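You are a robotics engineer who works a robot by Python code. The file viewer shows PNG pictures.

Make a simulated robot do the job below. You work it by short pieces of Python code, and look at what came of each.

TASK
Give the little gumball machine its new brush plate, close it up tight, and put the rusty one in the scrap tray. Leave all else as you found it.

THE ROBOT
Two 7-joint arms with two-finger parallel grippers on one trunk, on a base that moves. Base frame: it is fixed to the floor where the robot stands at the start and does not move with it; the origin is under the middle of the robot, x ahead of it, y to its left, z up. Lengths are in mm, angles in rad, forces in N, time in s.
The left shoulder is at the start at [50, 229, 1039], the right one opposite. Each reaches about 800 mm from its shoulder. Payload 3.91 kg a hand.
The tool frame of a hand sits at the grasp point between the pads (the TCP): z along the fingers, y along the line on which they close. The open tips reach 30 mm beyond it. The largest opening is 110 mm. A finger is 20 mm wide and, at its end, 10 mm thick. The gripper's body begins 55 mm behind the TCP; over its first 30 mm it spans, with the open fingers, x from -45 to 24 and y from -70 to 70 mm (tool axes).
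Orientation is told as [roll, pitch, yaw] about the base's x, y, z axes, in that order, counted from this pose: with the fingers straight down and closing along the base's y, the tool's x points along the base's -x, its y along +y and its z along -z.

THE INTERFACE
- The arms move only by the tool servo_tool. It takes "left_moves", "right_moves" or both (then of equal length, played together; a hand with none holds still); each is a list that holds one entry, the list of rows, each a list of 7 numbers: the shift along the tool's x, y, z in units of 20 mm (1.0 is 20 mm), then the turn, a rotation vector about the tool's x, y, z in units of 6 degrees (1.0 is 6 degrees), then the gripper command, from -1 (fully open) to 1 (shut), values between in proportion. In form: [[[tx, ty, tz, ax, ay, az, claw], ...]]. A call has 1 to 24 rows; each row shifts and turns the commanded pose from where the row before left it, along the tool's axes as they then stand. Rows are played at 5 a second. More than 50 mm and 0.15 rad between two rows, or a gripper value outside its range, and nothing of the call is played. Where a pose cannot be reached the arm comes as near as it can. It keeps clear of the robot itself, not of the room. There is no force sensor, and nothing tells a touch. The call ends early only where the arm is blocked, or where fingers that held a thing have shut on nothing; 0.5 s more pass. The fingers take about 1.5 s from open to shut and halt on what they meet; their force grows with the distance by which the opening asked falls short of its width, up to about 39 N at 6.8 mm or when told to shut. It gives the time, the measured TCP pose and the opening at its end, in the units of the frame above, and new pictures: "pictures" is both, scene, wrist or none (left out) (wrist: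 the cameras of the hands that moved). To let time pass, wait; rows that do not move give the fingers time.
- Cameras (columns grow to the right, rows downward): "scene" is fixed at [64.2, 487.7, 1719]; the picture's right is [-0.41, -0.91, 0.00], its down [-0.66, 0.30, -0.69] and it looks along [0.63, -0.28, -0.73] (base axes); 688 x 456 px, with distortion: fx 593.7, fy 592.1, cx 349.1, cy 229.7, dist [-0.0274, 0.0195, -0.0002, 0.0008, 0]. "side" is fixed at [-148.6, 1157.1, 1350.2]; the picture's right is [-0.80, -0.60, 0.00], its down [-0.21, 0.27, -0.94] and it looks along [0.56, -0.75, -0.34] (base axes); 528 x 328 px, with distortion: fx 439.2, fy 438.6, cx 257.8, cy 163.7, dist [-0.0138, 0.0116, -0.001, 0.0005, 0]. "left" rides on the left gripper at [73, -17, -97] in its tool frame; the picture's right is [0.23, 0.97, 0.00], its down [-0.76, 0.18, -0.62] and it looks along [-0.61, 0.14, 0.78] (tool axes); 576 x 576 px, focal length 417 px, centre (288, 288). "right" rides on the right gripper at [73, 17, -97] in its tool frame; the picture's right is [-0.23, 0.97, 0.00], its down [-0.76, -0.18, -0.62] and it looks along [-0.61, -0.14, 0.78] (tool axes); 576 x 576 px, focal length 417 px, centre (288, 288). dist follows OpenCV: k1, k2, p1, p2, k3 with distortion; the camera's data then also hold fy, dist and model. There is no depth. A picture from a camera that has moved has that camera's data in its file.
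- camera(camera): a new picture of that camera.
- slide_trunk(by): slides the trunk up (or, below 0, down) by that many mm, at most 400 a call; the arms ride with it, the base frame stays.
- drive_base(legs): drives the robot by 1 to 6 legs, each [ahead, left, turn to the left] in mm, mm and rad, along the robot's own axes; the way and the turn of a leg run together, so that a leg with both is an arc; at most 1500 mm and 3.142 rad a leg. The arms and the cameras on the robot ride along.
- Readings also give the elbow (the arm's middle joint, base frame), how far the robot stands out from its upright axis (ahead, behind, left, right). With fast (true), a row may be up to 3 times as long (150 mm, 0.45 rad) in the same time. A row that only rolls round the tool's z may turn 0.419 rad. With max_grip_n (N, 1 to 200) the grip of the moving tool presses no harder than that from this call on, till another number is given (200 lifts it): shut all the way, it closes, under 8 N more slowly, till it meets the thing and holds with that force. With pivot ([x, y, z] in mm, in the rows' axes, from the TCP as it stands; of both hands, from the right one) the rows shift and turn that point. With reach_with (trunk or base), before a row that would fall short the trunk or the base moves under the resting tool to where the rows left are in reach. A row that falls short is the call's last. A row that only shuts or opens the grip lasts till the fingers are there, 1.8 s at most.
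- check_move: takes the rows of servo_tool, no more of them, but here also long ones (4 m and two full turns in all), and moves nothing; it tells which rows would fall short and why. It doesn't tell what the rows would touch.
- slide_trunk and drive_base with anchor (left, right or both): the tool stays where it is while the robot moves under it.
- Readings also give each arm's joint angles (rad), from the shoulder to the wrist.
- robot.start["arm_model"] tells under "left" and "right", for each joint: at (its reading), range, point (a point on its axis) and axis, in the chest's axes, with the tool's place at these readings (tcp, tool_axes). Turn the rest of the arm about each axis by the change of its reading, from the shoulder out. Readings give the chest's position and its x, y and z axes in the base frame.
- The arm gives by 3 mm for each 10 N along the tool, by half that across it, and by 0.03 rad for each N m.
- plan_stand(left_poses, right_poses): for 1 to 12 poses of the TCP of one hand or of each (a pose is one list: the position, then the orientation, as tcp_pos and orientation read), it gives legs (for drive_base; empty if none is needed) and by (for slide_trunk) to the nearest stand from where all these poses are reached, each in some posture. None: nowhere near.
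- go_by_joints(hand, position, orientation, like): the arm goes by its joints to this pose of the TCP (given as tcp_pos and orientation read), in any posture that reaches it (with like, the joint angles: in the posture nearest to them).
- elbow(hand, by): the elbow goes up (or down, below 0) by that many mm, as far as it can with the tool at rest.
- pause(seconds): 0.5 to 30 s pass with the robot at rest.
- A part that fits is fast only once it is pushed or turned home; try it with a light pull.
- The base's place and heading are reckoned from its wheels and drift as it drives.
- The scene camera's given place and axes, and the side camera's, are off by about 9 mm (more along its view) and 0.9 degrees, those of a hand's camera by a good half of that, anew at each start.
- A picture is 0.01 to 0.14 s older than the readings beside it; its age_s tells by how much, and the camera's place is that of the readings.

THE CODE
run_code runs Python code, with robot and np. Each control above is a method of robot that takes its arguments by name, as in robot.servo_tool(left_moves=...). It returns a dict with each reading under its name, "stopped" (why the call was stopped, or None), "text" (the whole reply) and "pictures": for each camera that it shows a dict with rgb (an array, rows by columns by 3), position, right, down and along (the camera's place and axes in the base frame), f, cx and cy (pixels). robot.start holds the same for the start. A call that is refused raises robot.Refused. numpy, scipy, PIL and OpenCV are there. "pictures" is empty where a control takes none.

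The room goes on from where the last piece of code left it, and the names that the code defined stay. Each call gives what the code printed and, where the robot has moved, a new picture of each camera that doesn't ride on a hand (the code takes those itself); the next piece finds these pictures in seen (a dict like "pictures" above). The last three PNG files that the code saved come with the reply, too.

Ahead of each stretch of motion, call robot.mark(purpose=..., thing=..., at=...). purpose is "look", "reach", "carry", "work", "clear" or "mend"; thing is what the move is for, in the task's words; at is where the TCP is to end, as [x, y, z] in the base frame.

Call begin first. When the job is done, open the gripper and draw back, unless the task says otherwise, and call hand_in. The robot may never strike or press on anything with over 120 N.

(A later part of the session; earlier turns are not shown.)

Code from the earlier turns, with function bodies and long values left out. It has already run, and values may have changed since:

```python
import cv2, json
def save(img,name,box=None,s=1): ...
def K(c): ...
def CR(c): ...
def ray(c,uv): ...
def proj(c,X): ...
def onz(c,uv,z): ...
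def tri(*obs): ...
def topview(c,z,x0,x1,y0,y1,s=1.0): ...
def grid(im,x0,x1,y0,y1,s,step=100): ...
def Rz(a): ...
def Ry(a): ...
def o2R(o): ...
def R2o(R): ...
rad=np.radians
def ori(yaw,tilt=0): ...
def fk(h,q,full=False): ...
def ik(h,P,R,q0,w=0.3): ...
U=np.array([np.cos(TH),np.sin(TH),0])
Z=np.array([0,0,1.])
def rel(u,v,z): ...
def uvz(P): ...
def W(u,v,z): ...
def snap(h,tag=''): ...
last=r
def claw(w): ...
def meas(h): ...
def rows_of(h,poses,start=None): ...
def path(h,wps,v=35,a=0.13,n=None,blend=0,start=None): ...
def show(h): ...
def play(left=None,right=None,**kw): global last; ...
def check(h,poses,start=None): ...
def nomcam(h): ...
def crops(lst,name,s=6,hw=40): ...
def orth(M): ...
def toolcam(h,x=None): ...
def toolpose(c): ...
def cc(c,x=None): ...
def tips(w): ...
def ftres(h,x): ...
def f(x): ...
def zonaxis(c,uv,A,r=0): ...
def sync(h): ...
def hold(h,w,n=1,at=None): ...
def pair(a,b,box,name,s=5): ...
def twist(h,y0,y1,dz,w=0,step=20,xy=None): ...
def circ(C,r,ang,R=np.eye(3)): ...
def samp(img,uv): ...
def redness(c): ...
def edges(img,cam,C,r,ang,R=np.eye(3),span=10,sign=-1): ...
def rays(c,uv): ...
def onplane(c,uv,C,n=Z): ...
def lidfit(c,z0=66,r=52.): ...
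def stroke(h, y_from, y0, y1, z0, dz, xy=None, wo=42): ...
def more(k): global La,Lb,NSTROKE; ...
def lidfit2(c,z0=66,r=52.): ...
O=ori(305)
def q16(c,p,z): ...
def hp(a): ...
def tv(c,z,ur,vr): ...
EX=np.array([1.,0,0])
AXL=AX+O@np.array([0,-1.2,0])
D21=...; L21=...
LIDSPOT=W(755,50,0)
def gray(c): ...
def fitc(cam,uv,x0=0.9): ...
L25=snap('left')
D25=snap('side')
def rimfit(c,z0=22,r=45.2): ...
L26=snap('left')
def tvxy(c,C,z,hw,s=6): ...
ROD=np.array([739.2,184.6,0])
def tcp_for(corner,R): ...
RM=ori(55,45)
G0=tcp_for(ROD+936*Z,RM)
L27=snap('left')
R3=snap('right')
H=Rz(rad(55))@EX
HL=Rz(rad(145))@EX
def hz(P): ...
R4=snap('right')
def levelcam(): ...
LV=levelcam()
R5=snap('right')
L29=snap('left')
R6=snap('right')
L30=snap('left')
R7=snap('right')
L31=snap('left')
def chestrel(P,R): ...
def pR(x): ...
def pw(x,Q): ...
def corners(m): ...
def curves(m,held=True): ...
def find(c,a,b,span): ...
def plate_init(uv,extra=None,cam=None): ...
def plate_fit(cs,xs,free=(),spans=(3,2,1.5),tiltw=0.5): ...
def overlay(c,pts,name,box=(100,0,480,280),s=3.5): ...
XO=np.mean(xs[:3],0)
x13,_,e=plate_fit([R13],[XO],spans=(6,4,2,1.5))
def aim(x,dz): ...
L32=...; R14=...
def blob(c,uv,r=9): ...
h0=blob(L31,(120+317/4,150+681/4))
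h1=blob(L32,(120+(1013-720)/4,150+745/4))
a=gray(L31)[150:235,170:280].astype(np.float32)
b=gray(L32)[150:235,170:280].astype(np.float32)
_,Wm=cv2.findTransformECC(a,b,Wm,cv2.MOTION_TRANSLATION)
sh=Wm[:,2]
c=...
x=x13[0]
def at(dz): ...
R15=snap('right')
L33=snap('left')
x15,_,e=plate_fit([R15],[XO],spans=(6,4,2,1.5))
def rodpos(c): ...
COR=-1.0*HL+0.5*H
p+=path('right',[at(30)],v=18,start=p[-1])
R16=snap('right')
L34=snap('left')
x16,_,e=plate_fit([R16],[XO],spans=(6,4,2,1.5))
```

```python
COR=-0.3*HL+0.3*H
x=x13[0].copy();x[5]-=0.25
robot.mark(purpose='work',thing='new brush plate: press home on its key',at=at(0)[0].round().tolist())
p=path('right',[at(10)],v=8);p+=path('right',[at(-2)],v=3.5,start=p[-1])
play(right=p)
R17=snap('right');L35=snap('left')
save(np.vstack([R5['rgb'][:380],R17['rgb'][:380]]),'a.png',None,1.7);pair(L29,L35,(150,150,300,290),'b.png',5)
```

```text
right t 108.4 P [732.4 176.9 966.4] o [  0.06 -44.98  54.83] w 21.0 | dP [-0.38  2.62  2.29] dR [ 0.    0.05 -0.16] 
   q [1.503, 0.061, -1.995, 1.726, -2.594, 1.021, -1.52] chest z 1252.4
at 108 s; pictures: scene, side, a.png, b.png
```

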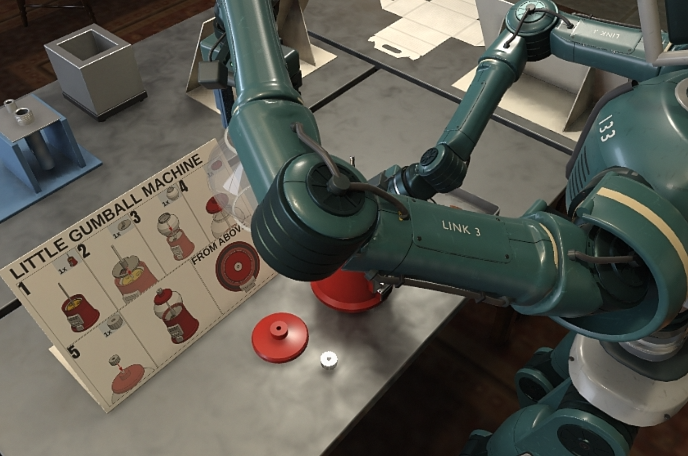

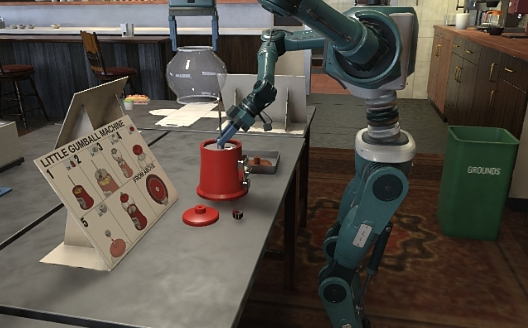

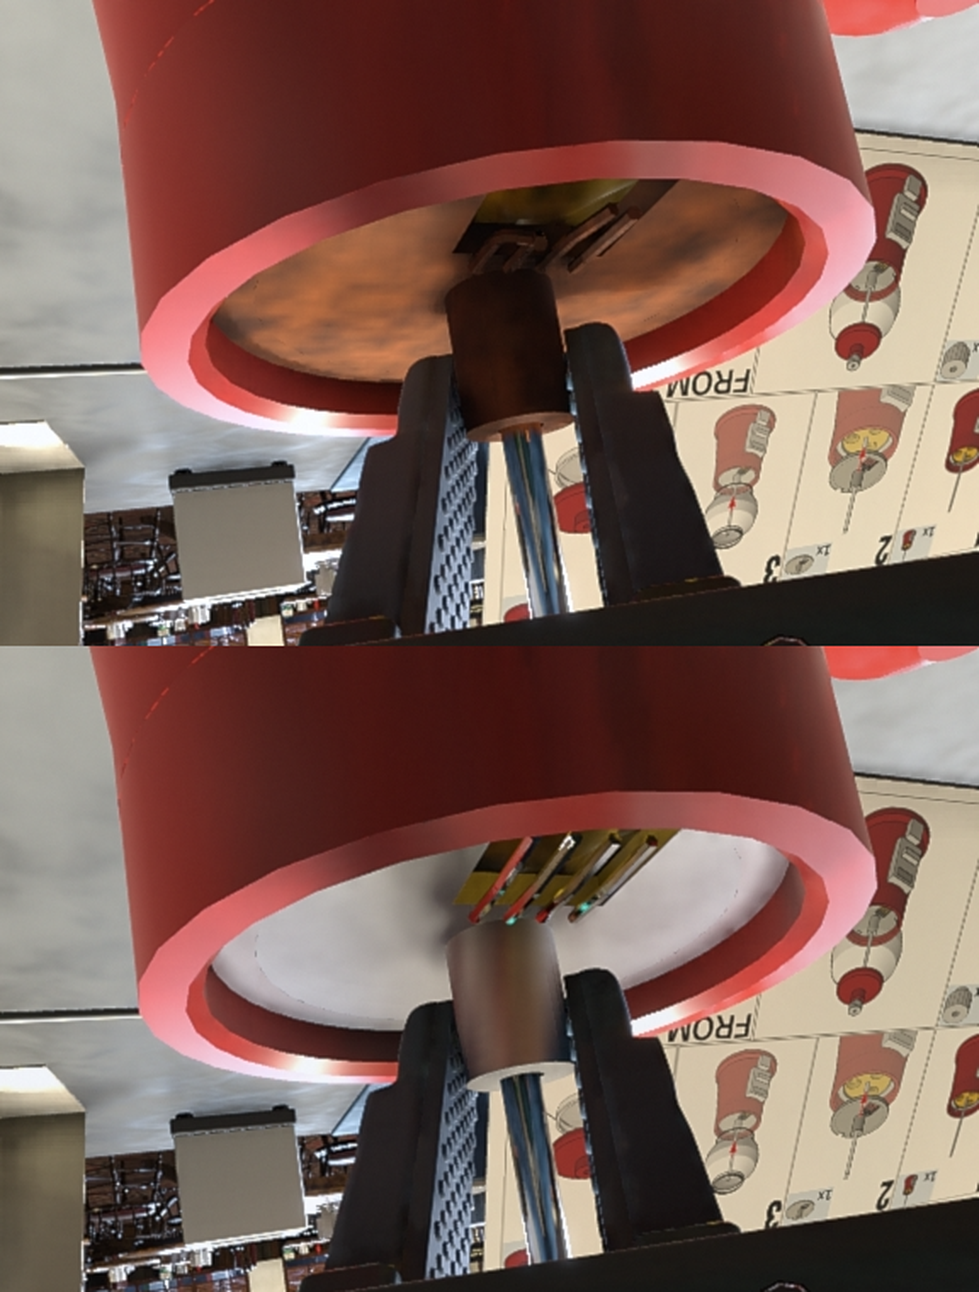

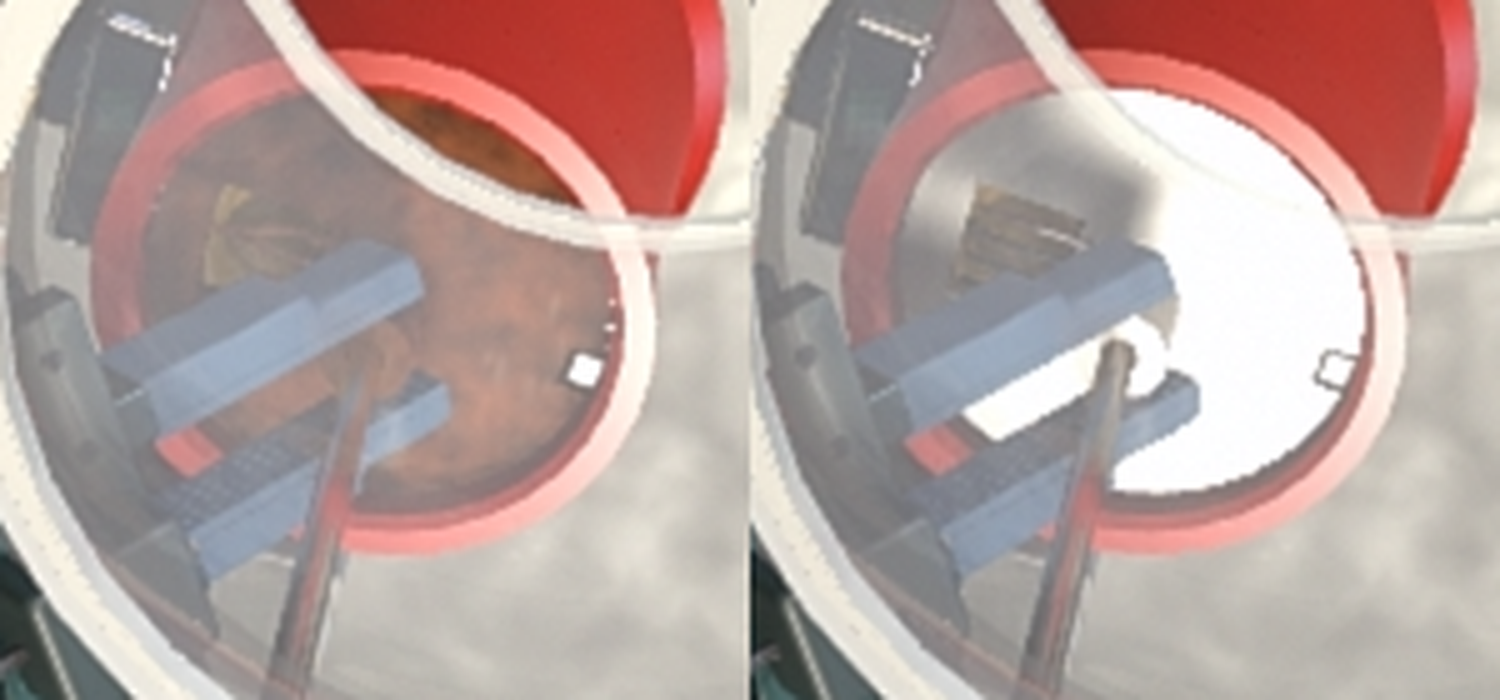

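```python
play(right=path('right',[at(-5.5)],n=2)+[at(-5.5)])
R18=snap('right')
play(right=path('right',[at(2.0)],n=3))
R19=snap('right')
def rimrow(c):
    g=c['rgb'][60:110,350:400,0].astype(float).mean(1);dd=np.diff(g);k=dd.argmax();return 60+k+1+0.5*(dd[k-1]-dd[k+1])/(dd[k-1]-2*dd[k]+dd[k+1])
def hubrow(c):
    g=gray(c)[235:255,285:293].mean(1);dd=np.diff(g);k=dd[1:-1].argmax()+1;return 235+k+1+0.5*(dd[k-1]-dd[k+1])/(dd[k-1]-2*dd[k]+dd[k+1])
for c in(R4,R5,R17,R18,R19): print(round(rimrow(c),2),onplane(LV,[(375,rimrow(c))],[-62,0,0],EX)[0,2].round(2),round(hubrow(c),2))
save(np.vstack([R18['rgb'][:380],R19['rgb'][:380]]),'a.png',None,1.7)
```

```text
right t 109.1 P [732.4 176.9 966.3] o [  0.11 -45.15  55.12] w 21.0 | dP [-0.38  2.62  5.69] dR [ 0.17 -0.02  0.17] 
   q [1.501, 0.061, -1.997, 1.726, -2.595, 1.018, -1.522] chest z 1252.2
right t 110.0 P [732.3 175.3 967.2] o [  0.17 -45.03  55.23] w 21.0 | dP [-0.48  1.02 -0.91] dR [0.1  0.08 0.32] 
   q [1.508, 0.065, -1.995, 1.733, -2.592, 1.019, -1.524] chest z 1251.8
89.81 3.11 250.51
82.9 1.81 248.22
85.85 2.37 250.75
86.36 2.46 250.89
102.68 5.54 250.89
at 110 s; pictures: scene, side, a.png
```

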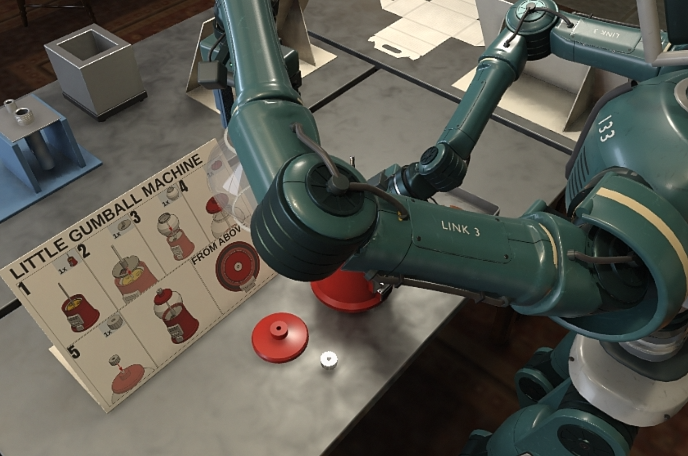

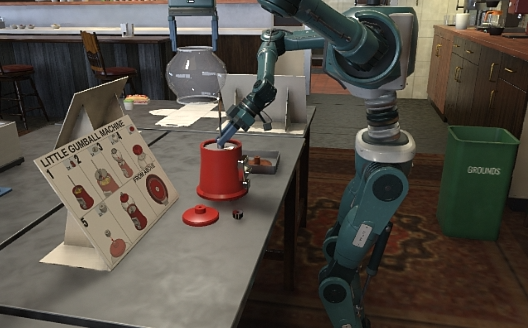

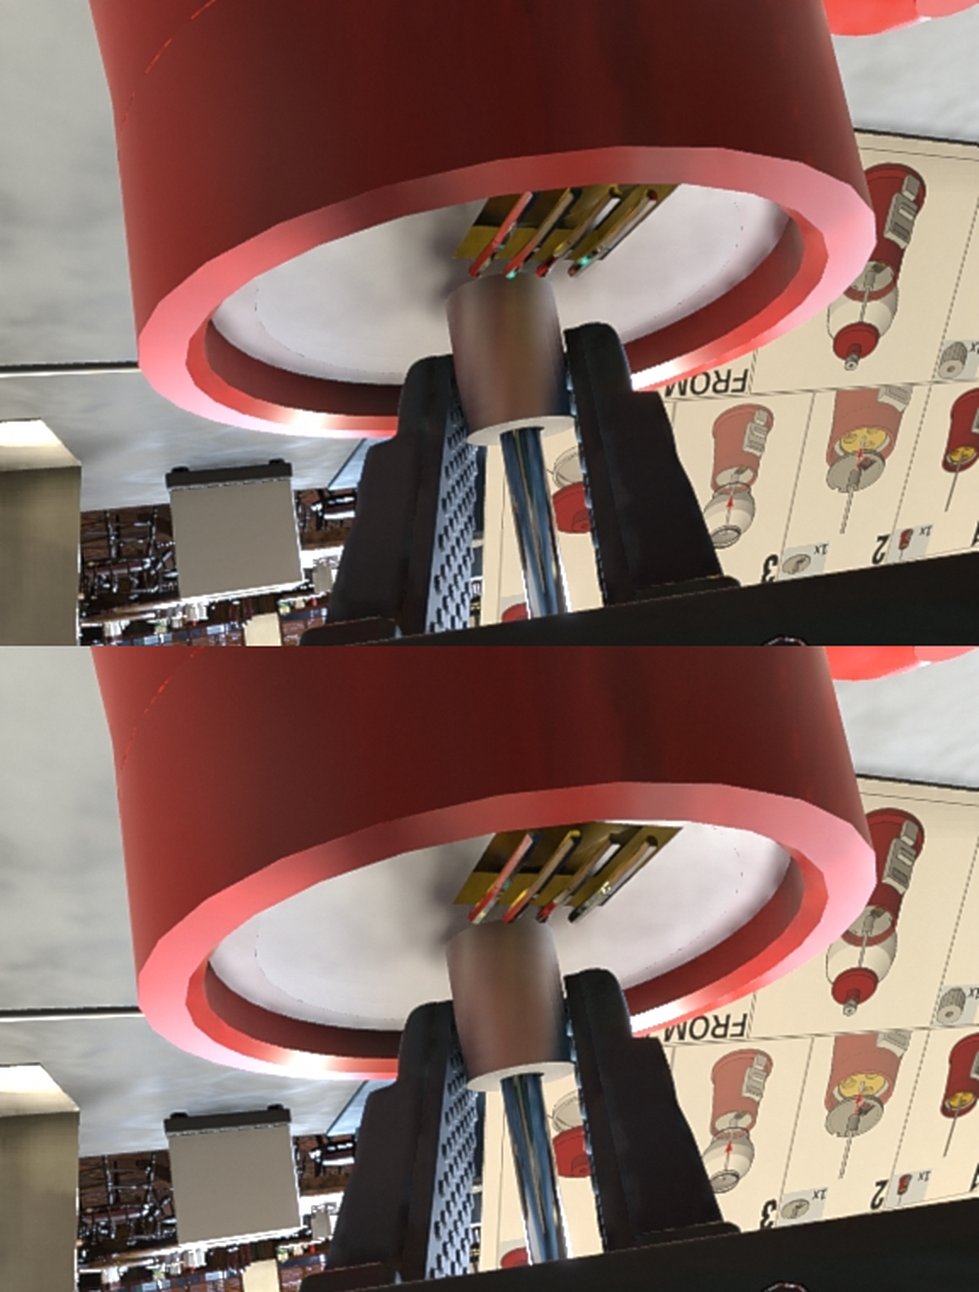

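```python
p=path('right',[at(-3)],n=2)
play(right=p)
R20=snap('right');print(rimrow(R20))
P_,R_=at(0)[:2]
robot.mark(purpose='clear',thing='new brush plate',at=(G0-RM[:,2]*90).round().tolist())
p=hold('right',42,1);p+=path('right',[(G0-RM[:,2]*90+np.array([2.5,-1.5,-0.3]),RM,45)],v=24,start=p[-1])
play(right=p)
R21=snap('right');L36=snap('left');print(rimfit(L36))
save(np.vstack([R3['rgb'][:220,140:470],R21['rgb'][:220,140:470]]),'a.png',None,3);pair(L27,L36,(150,150,300,290),'b.png',5)
```

```text
right t 110.6 P [732.6 175.7 966.4] o [  0.11 -45.15  55.23] w 21.0 | dP [-0.18  1.42  3.29] dR [ 0.17 -0.02  0.28] 
   q [1.503, 0.065, -1.997, 1.73, -2.597, 1.016, -1.522] chest z 1252.1
85.71100917431193
right t 112.8 P [ 697.   120.9 1028.3] o [  0.17 -45.15  55.23] w 44.7 | dP [-0.09  1.52  0.68] dR [0.19 0.01 0.35] 
   q [1.628, 0.178, -1.932, 2.07, -2.534, 1.203, -1.456] chest z 1251.9
(array([ 1.04, -0.1 , 22.28]), np.float64(0.06512042289151765))
at 113 s; pictures: scene, side, a.png, b.png
```

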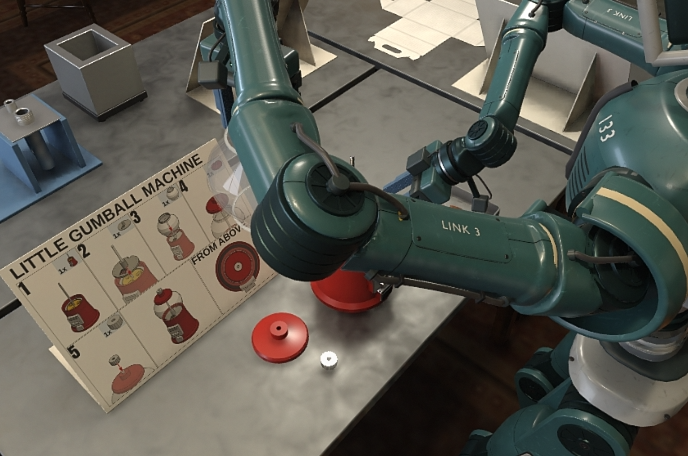

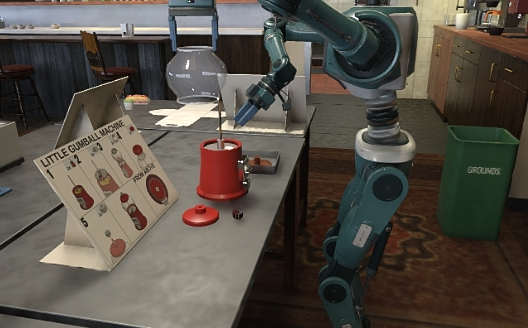

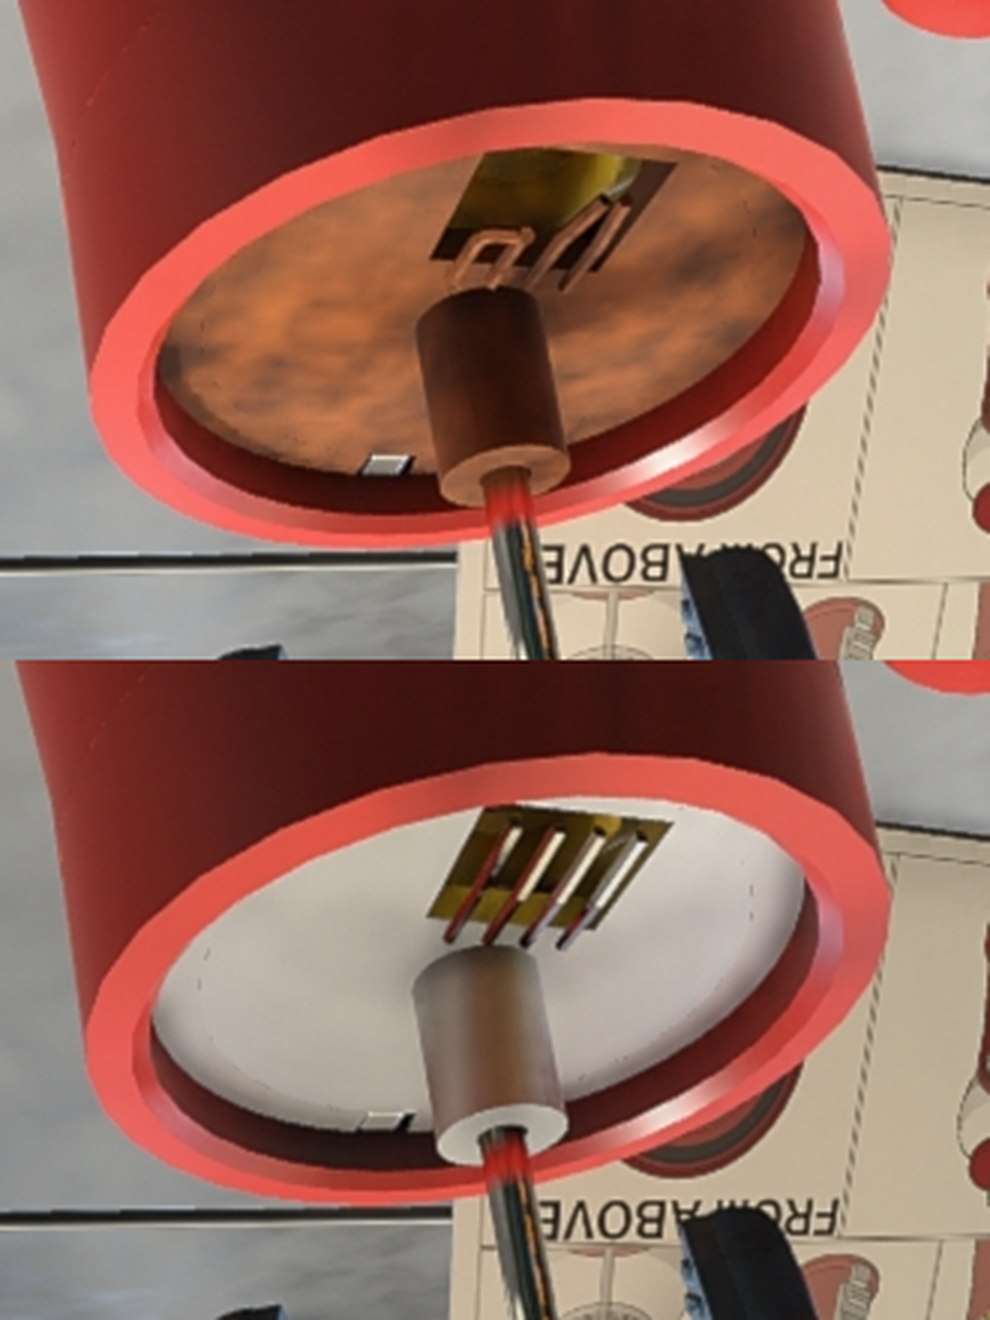

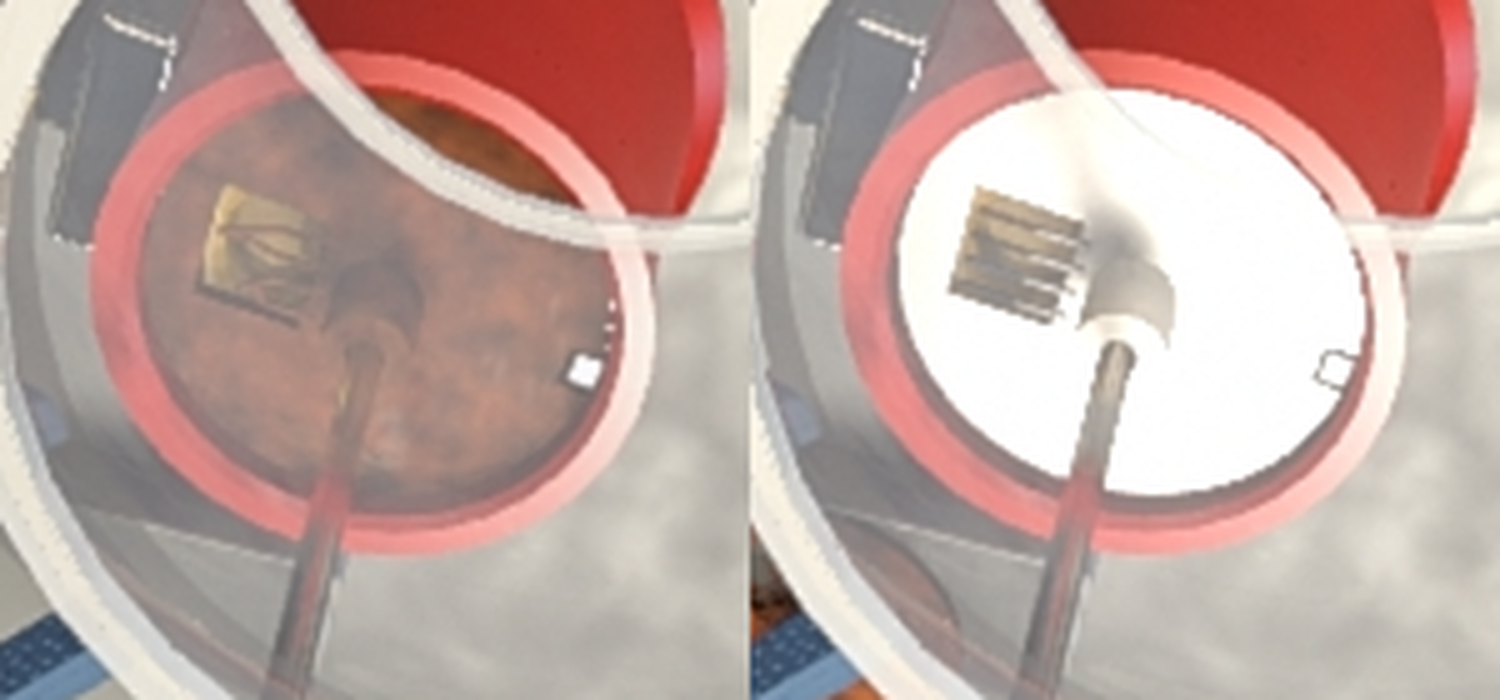

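```python
RP=ori(92,45);PARK=ROD-220*(Rz(rad(92))@EX)+1080*Z;print(uvz(PARK))
pr=path('right',[(PARK,RP,100)],v=32,a=0.11);check('right',pr)
pl=hold('left',0,2)+path('left',[(AXL+1280*Z,O,0)],v=30)
pl+=path('left',[(AXL+1120*Z,O,0)],v=28,start=pl[-1]);check('left',pl);print(len(pr),len(pl))
robot.mark(purpose='carry',thing='glass globe: back onto the base',at=(AXL+1088*Z).round().tolist())
if 'every row' in robot.check_move(right_moves=[rows_of('right',pr)])['text']:
    play(left=pl,right=pr)
    L37=snap('left');R22=snap('right');print(rimfit(L37))
    pair(L26,L37,(140,0,420,300),'a.png',2.7);save(R22['rgb'],'b.png',(0,0,576,400),2)
```

```text
[ 662.   -347.61 1080.  ]
every row is in reach
every row is in reach
8 17
left t 116.6 P [ 739.4  183.8 1118.3] o [  0.    -0.11 -55.46] w 91.1 | dP [ 1.58 -1.01 -1.7 ] dR [-0.09 -0.07 -0.46] 
   q [1.96, 0.524, -1.909, 1.682, -1.248, 1.403, 2.808] chest z 1251.4
right t 116.6 P [ 745.   -34.2 1080.5] o [  0.4  -44.86  91.56] w 99.8 | dP [-1.88  1.07  0.5 ] dR [-0.15  0.28 -0.16] 
   q [2.18, 0.85, -2.41, 2.318, -1.799, 0.286, -2.77] chest z 1251.4
(array([ 0.98, -0.14, 22.36]), np.float64(0.054965445248875255))
at 117 s; pictures: scene, side, a.png, b.png
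```

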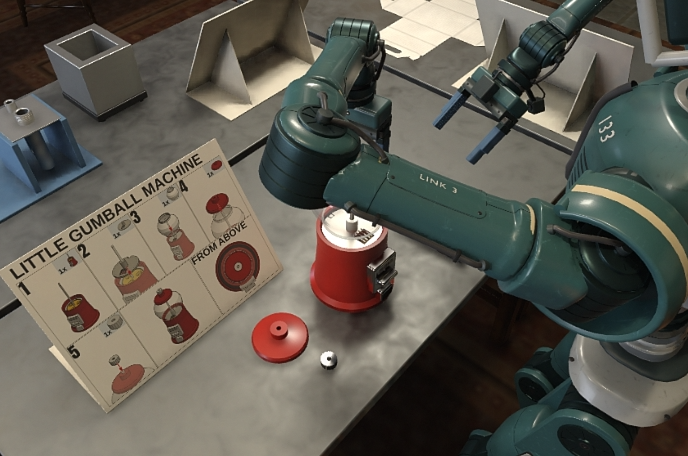

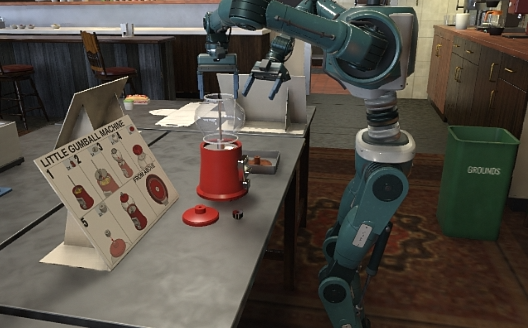

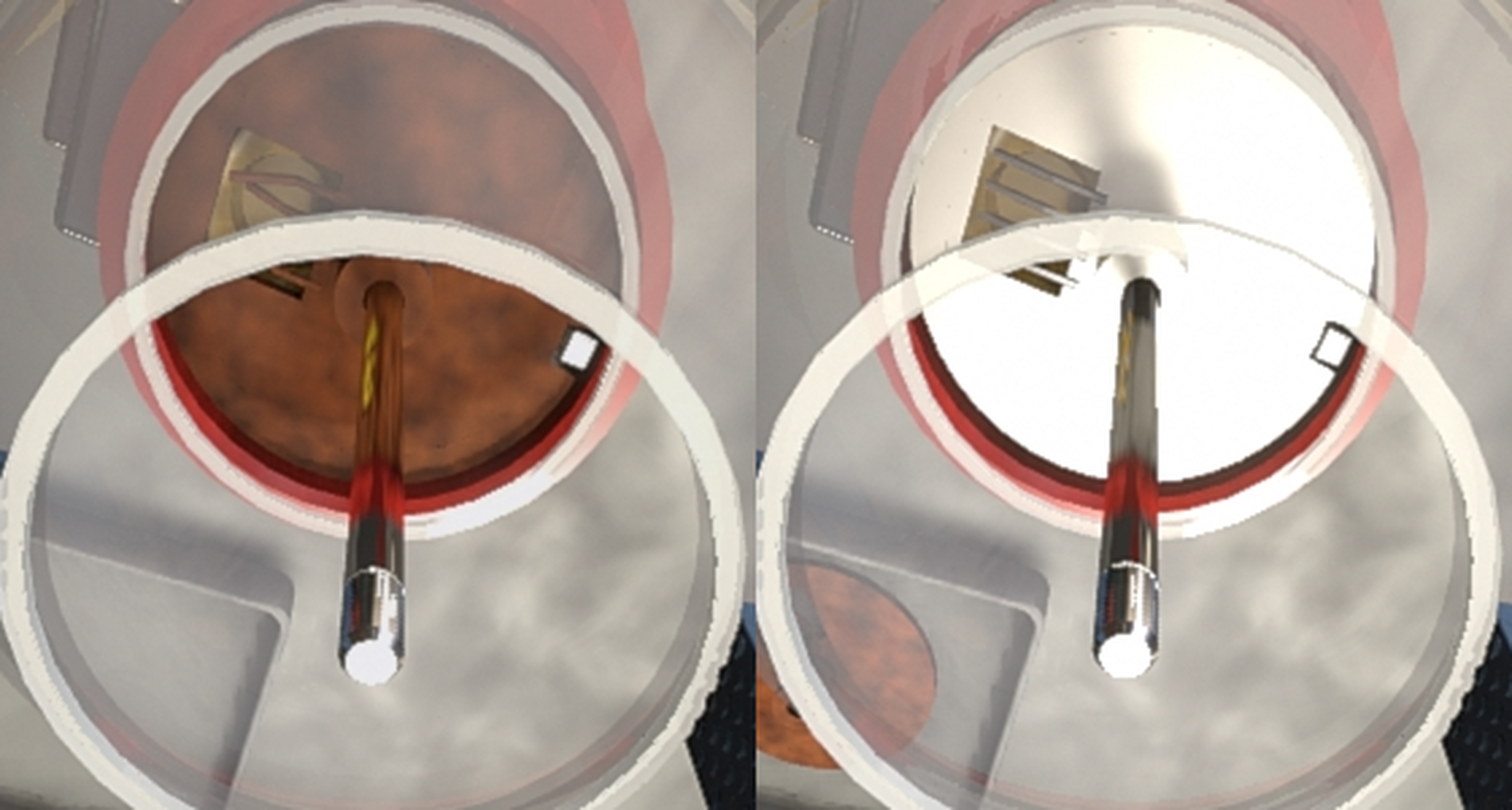

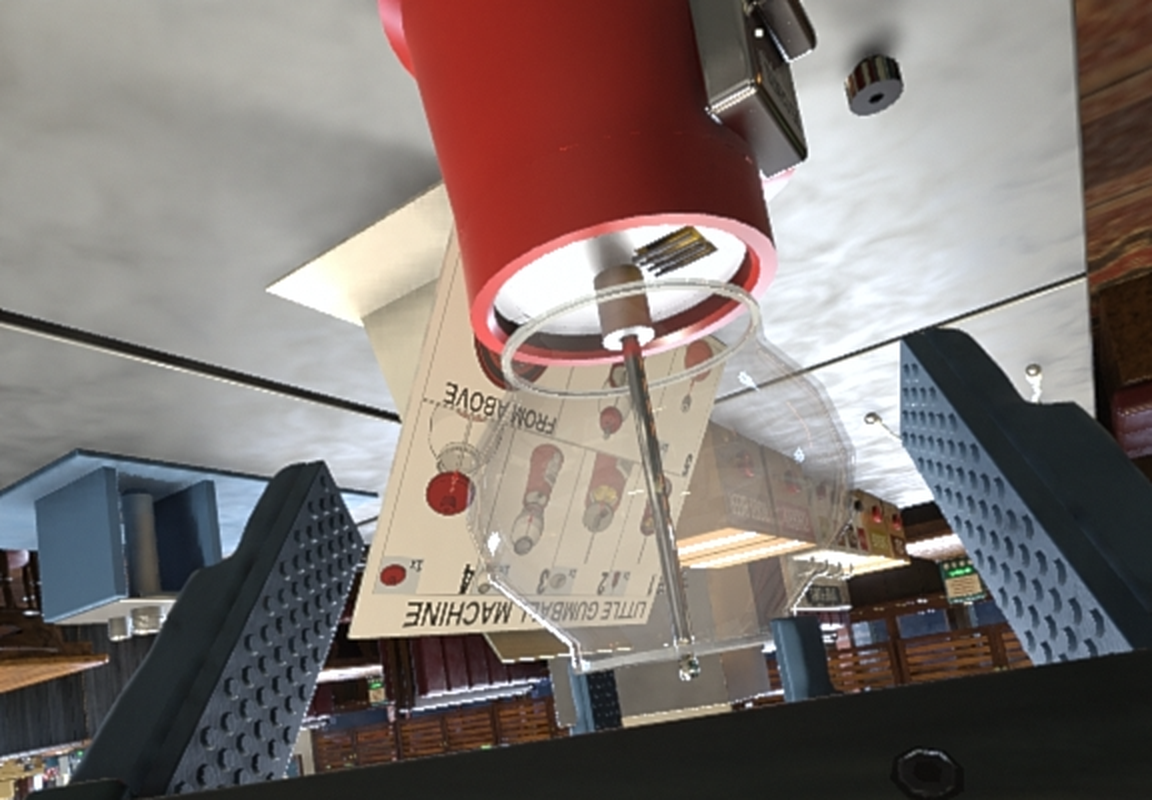

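```python
AXG=AXL+O@np.array([0.4,-0.3,0])
p=path('left',[(AXG+1098*Z,O,0)],v=9);p+=path('left',[(AXG+1085.7*Z,O,0)],v=5,start=p[-1])
play(left=p)
L38=snap('left');R23=snap('right');D38=snap('side');print(rimfit(L38))
pair(L25,L38,(140,0,420,340),'a.png',2.7);save(R23['rgb'],'b.png',(200,80,450,370),4);pair(D25,D38,(185,80,265,170),'c.png',9)
```

```text
left t 118.5 P [ 737.9  185.6 1087.6] o [ -0.06  -0.11 -55.46] w 91.1 | dP [0.56 0.63 1.9 ] dR [-0.13 -0.02 -0.46] 
   q [1.918, 0.52, -1.955, 1.698, -1.29, 1.337, 2.819] chest z 1253.1
(array([ 0.98, -0.14, 22.37]), np.float64(0.05933356948818869))
at 119 s; pictures: scene, side, a.png, b.png, c.png
```

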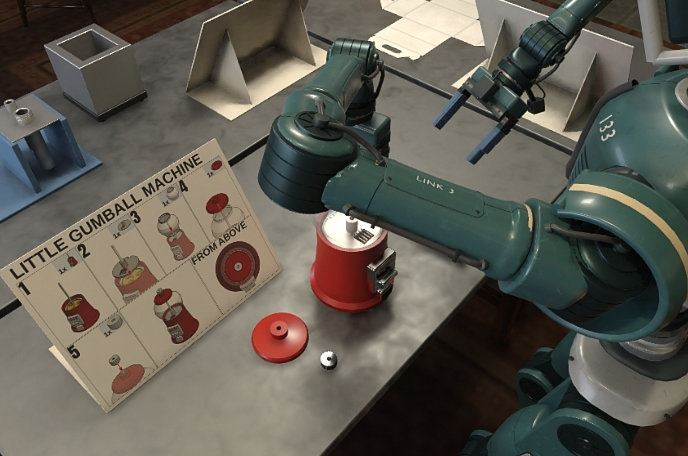

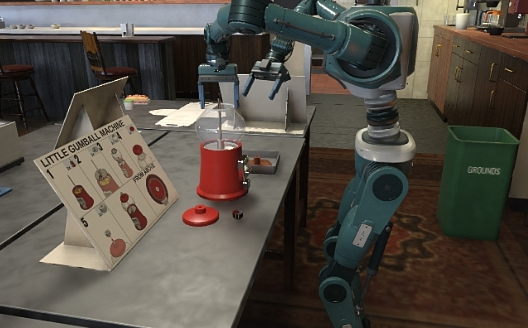

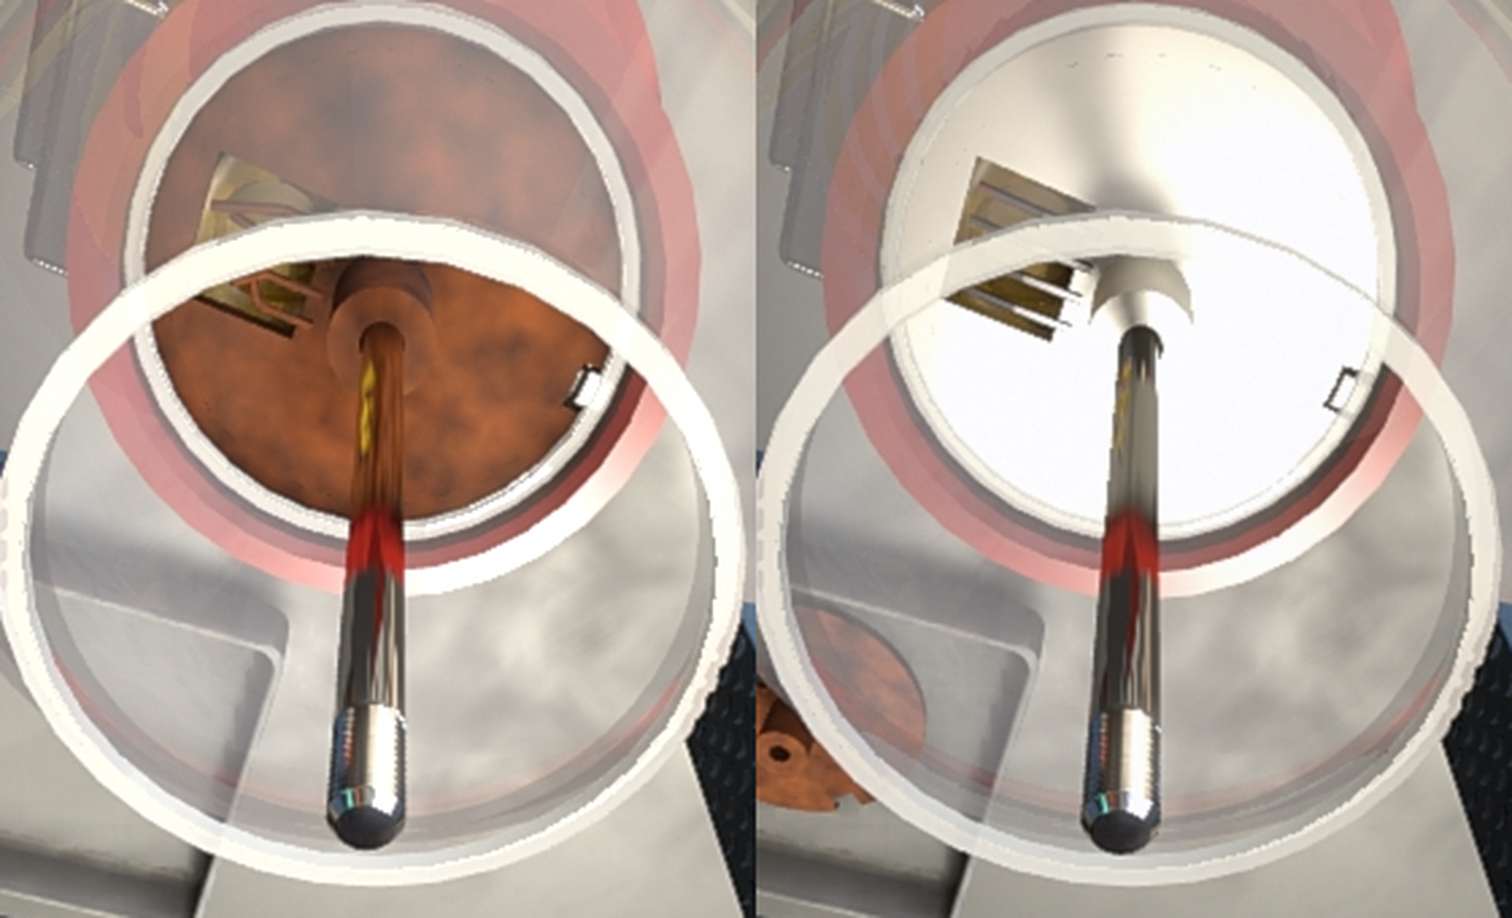

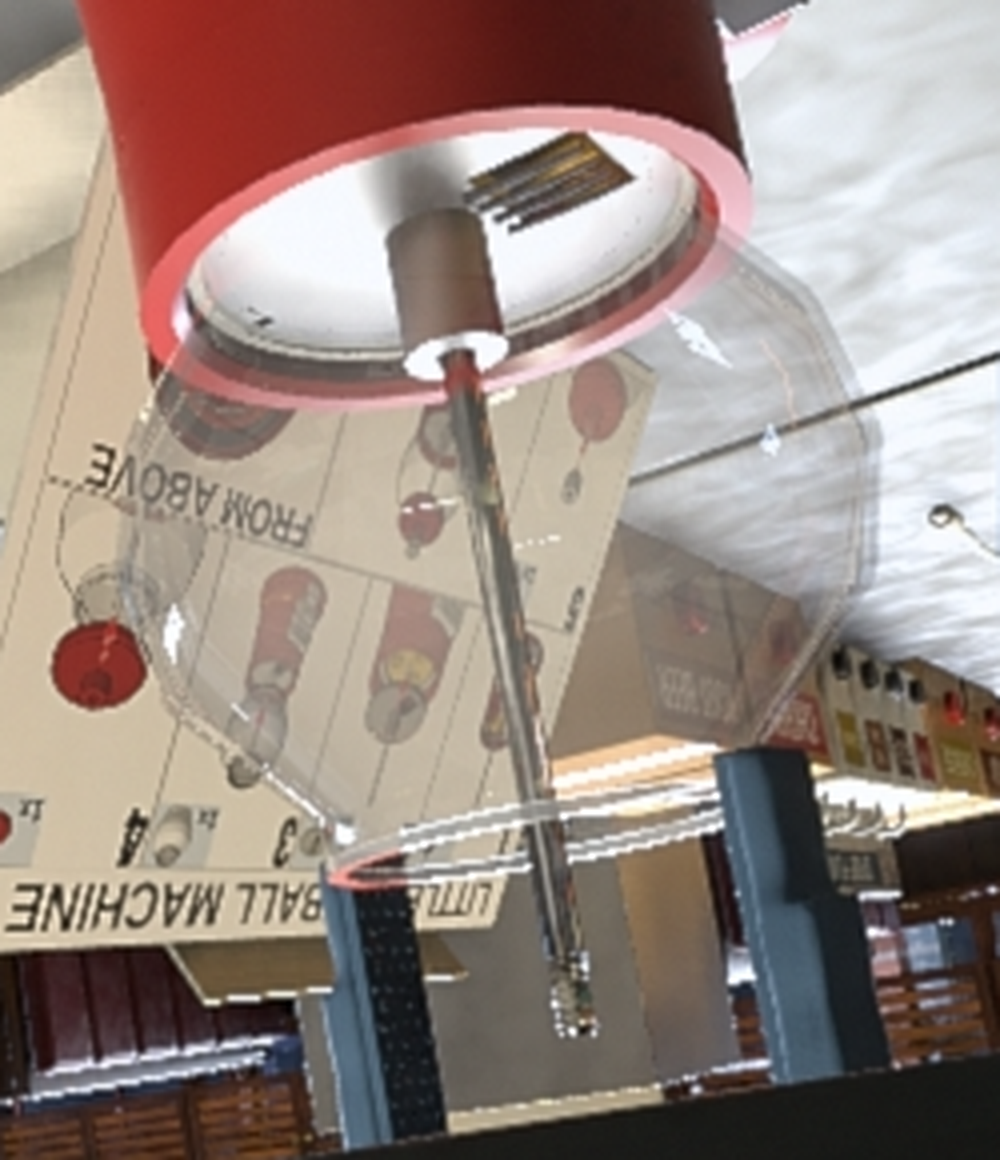

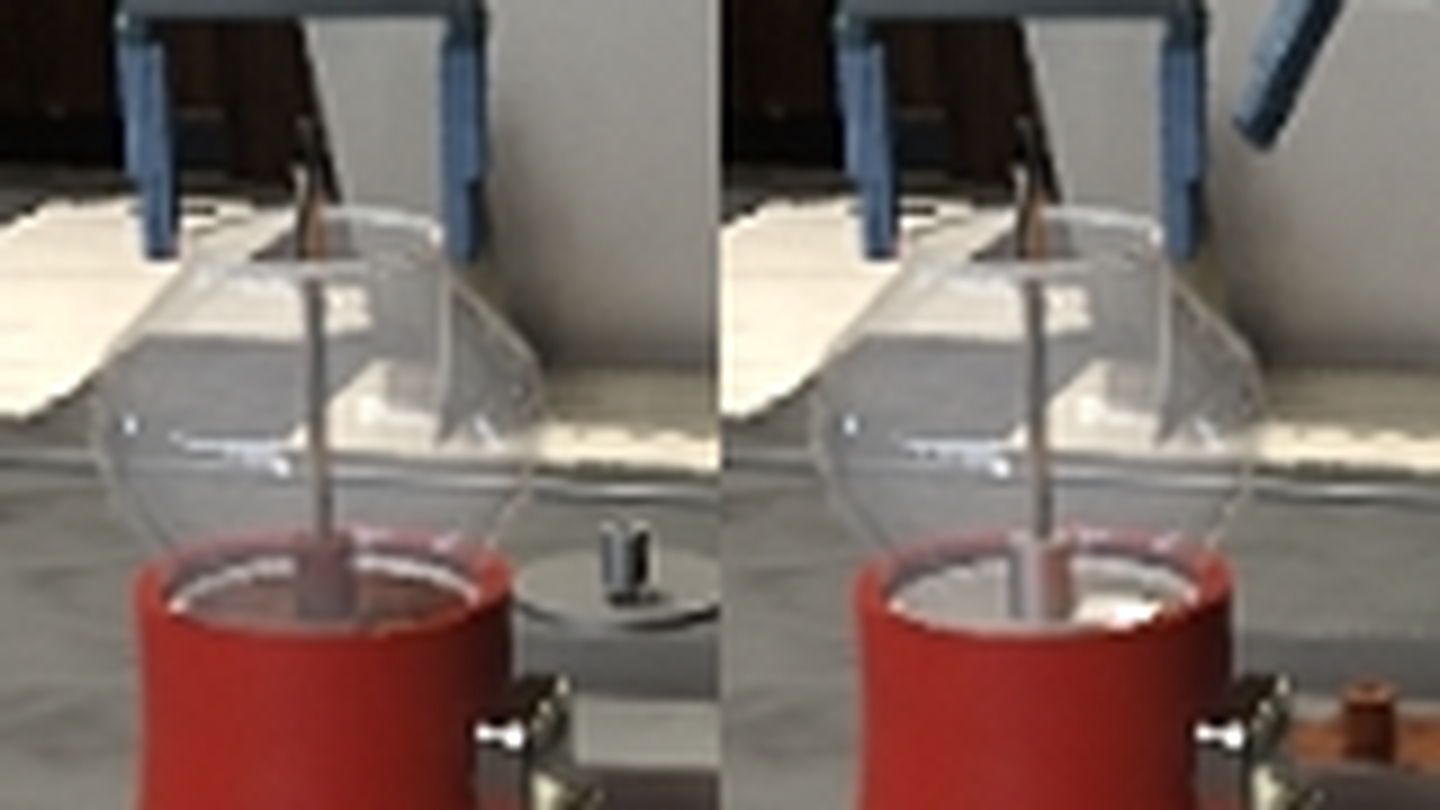

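```python
robot.mark(purpose='clear',thing='glass globe',at=(AXG+1125*Z).round().tolist())
p=path('left',[(AXG+1089*Z,O,0)],n=1);p+=hold('left',110,1,p[-1])
play(left=p)
L39=snap('left');print(rimfit(L39))
robot.mark(purpose='reach',thing='red lid',at=(LIDSPOT+832*Z).round().tolist())
p=path('left',[(AXG+1115*Z,O,110)],n=2)
p+=path('left',[(AXG+1165*Z,O,100),(W(750,20,1160),O,70),(LIDSPOT+1050*Z,O,52),(LIDSPOT+862*Z,O,52)],v=42,blend=0.8,start=p[-1])
play(left=p)
L40=snap('left');C,sd,_=lidfit2(L40,72);print(C,sd)
R24=snap('right')
save(L40['rgb'],'a.png',(0,0,576,400),2);pair(R23,R24,(200,80,450,370),'b.png',3)
```

```text
left t 119.2 P [ 737.9  185.5 1087.6] o [ -0.06  -0.11 -55.46] w 109.9 | dP [ 0.56  0.53 -1.4 ] dR [-0.13 -0.02 -0.46] 
   q [1.918, 0.522, -1.953, 1.7, -1.29, 1.337, 2.819] chest z 1252.9
(array([ 1.11, -0.14, 22.27]), np.float64(0.0724471764651966))
left t 122.9 P [664.7 363.4 859.3] o [  0.    -0.06 -55.46] w 52.0 | dP [ 1.57 -0.99 -2.7 ] dR [-0.05 -0.03 -0.46] 
   q [1.492, 0.815, -2.136, 1.466, -1.562, 0.948, 2.395] chest z 1253.2
[ 1.41  0.07 71.39] 0.19222044802858917
at 123 s; pictures: scene, side, a.png, b.png
```

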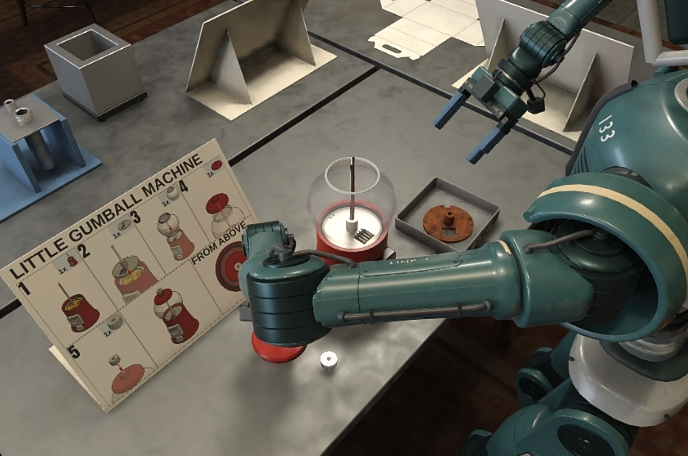

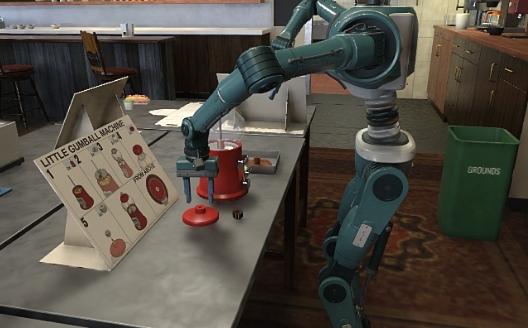

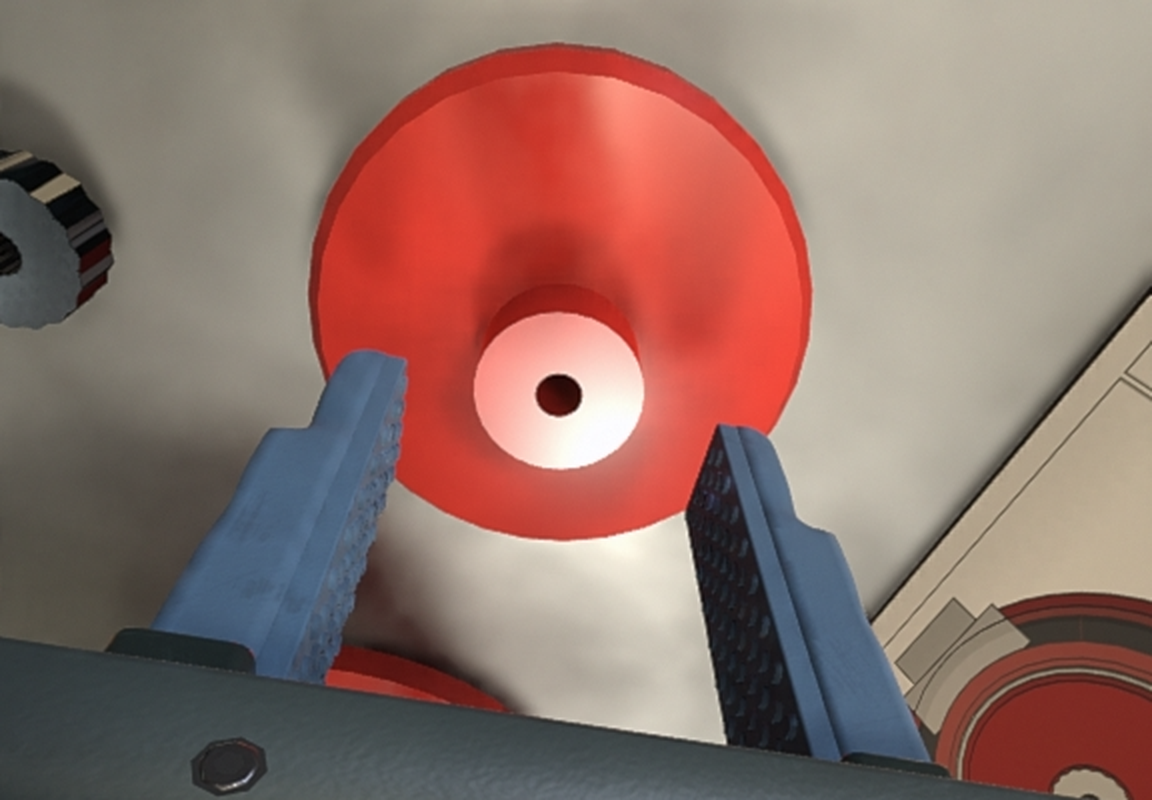

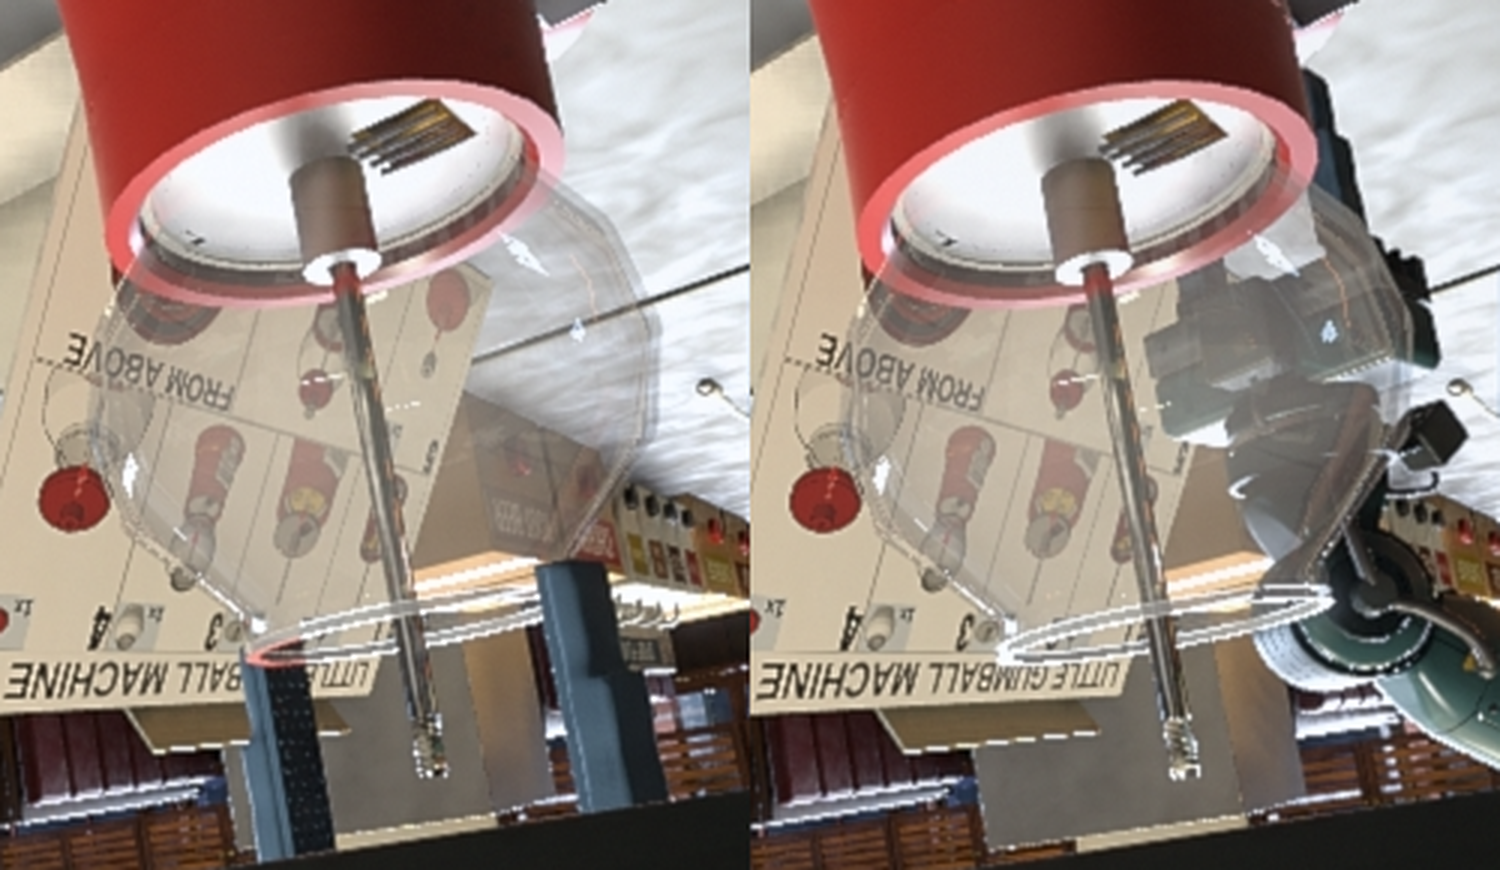

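```python
LS=LIDSPOT+O@np.array([0.4,0.1,0])
p=path('left',[(LS+832.6*Z,O,50)],v=12);p+=hold('left',0,1,p[-1])
play(left=p)
L41=snap('left');C,sd,_=lidfit2(L41,42);print(C,sd)
if 28<last['left_width']<34:
    AXI=AXG-O@np.array([C[0]-0.97,C[1]+0.05,0])
    robot.mark(purpose='carry',thing='red lid: back onto the globe',at=(AXI+1107*Z).round().tolist())
    p=path('left',[(LS+1070*Z,O,0),(W(750,30,1182),O,0),(AXI+1182*Z,O,0)],v=42,blend=1.0)
    p+=path('left',[(AXI+1160*Z,O,0)],v=12,start=p[-1])
    play(left=p)
    L42=snap('left');R25=snap('right');D42=snap('side');print(lidfit2(L42,42)[:2])
    pair(L21,L42,(130,0,430,330),'a.png',2.5);save(R25['rgb'],'b.png',(260,270,430,380),7);pair(D21,D42,(190,60,250,130),'c.png',12)
```

```text
left t 124.7 P [665.  363.6 830.4] o [  0.     0.06 -55.46] w 31.3 | dP [ 2.02 -1.18 -2.2 ] dR [ 0.05  0.03 -0.46] 
   q [1.421, 0.777, -2.133, 1.393, -1.567, 0.897, 2.377] chest z 1253.2
[ 1.4  -0.15 42.78] 0.20907206355695251
left t 128.6 P [ 738.4  184.9 1158. ] o [  0.     0.06 -55.46] w 30.9 | dP [ 0.73  0.22 -2.  ] dR [ 0.05  0.03 -0.46] 
   q [2.03, 0.517, -1.883, 1.649, -1.182, 1.473, 2.782] chest z 1253.3
(array([ 1.37, -0.16, 42.71]), np.float64(0.21613936588430605))
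at 129 s; pictures: scene, side, a.png, b.png, c.png
```

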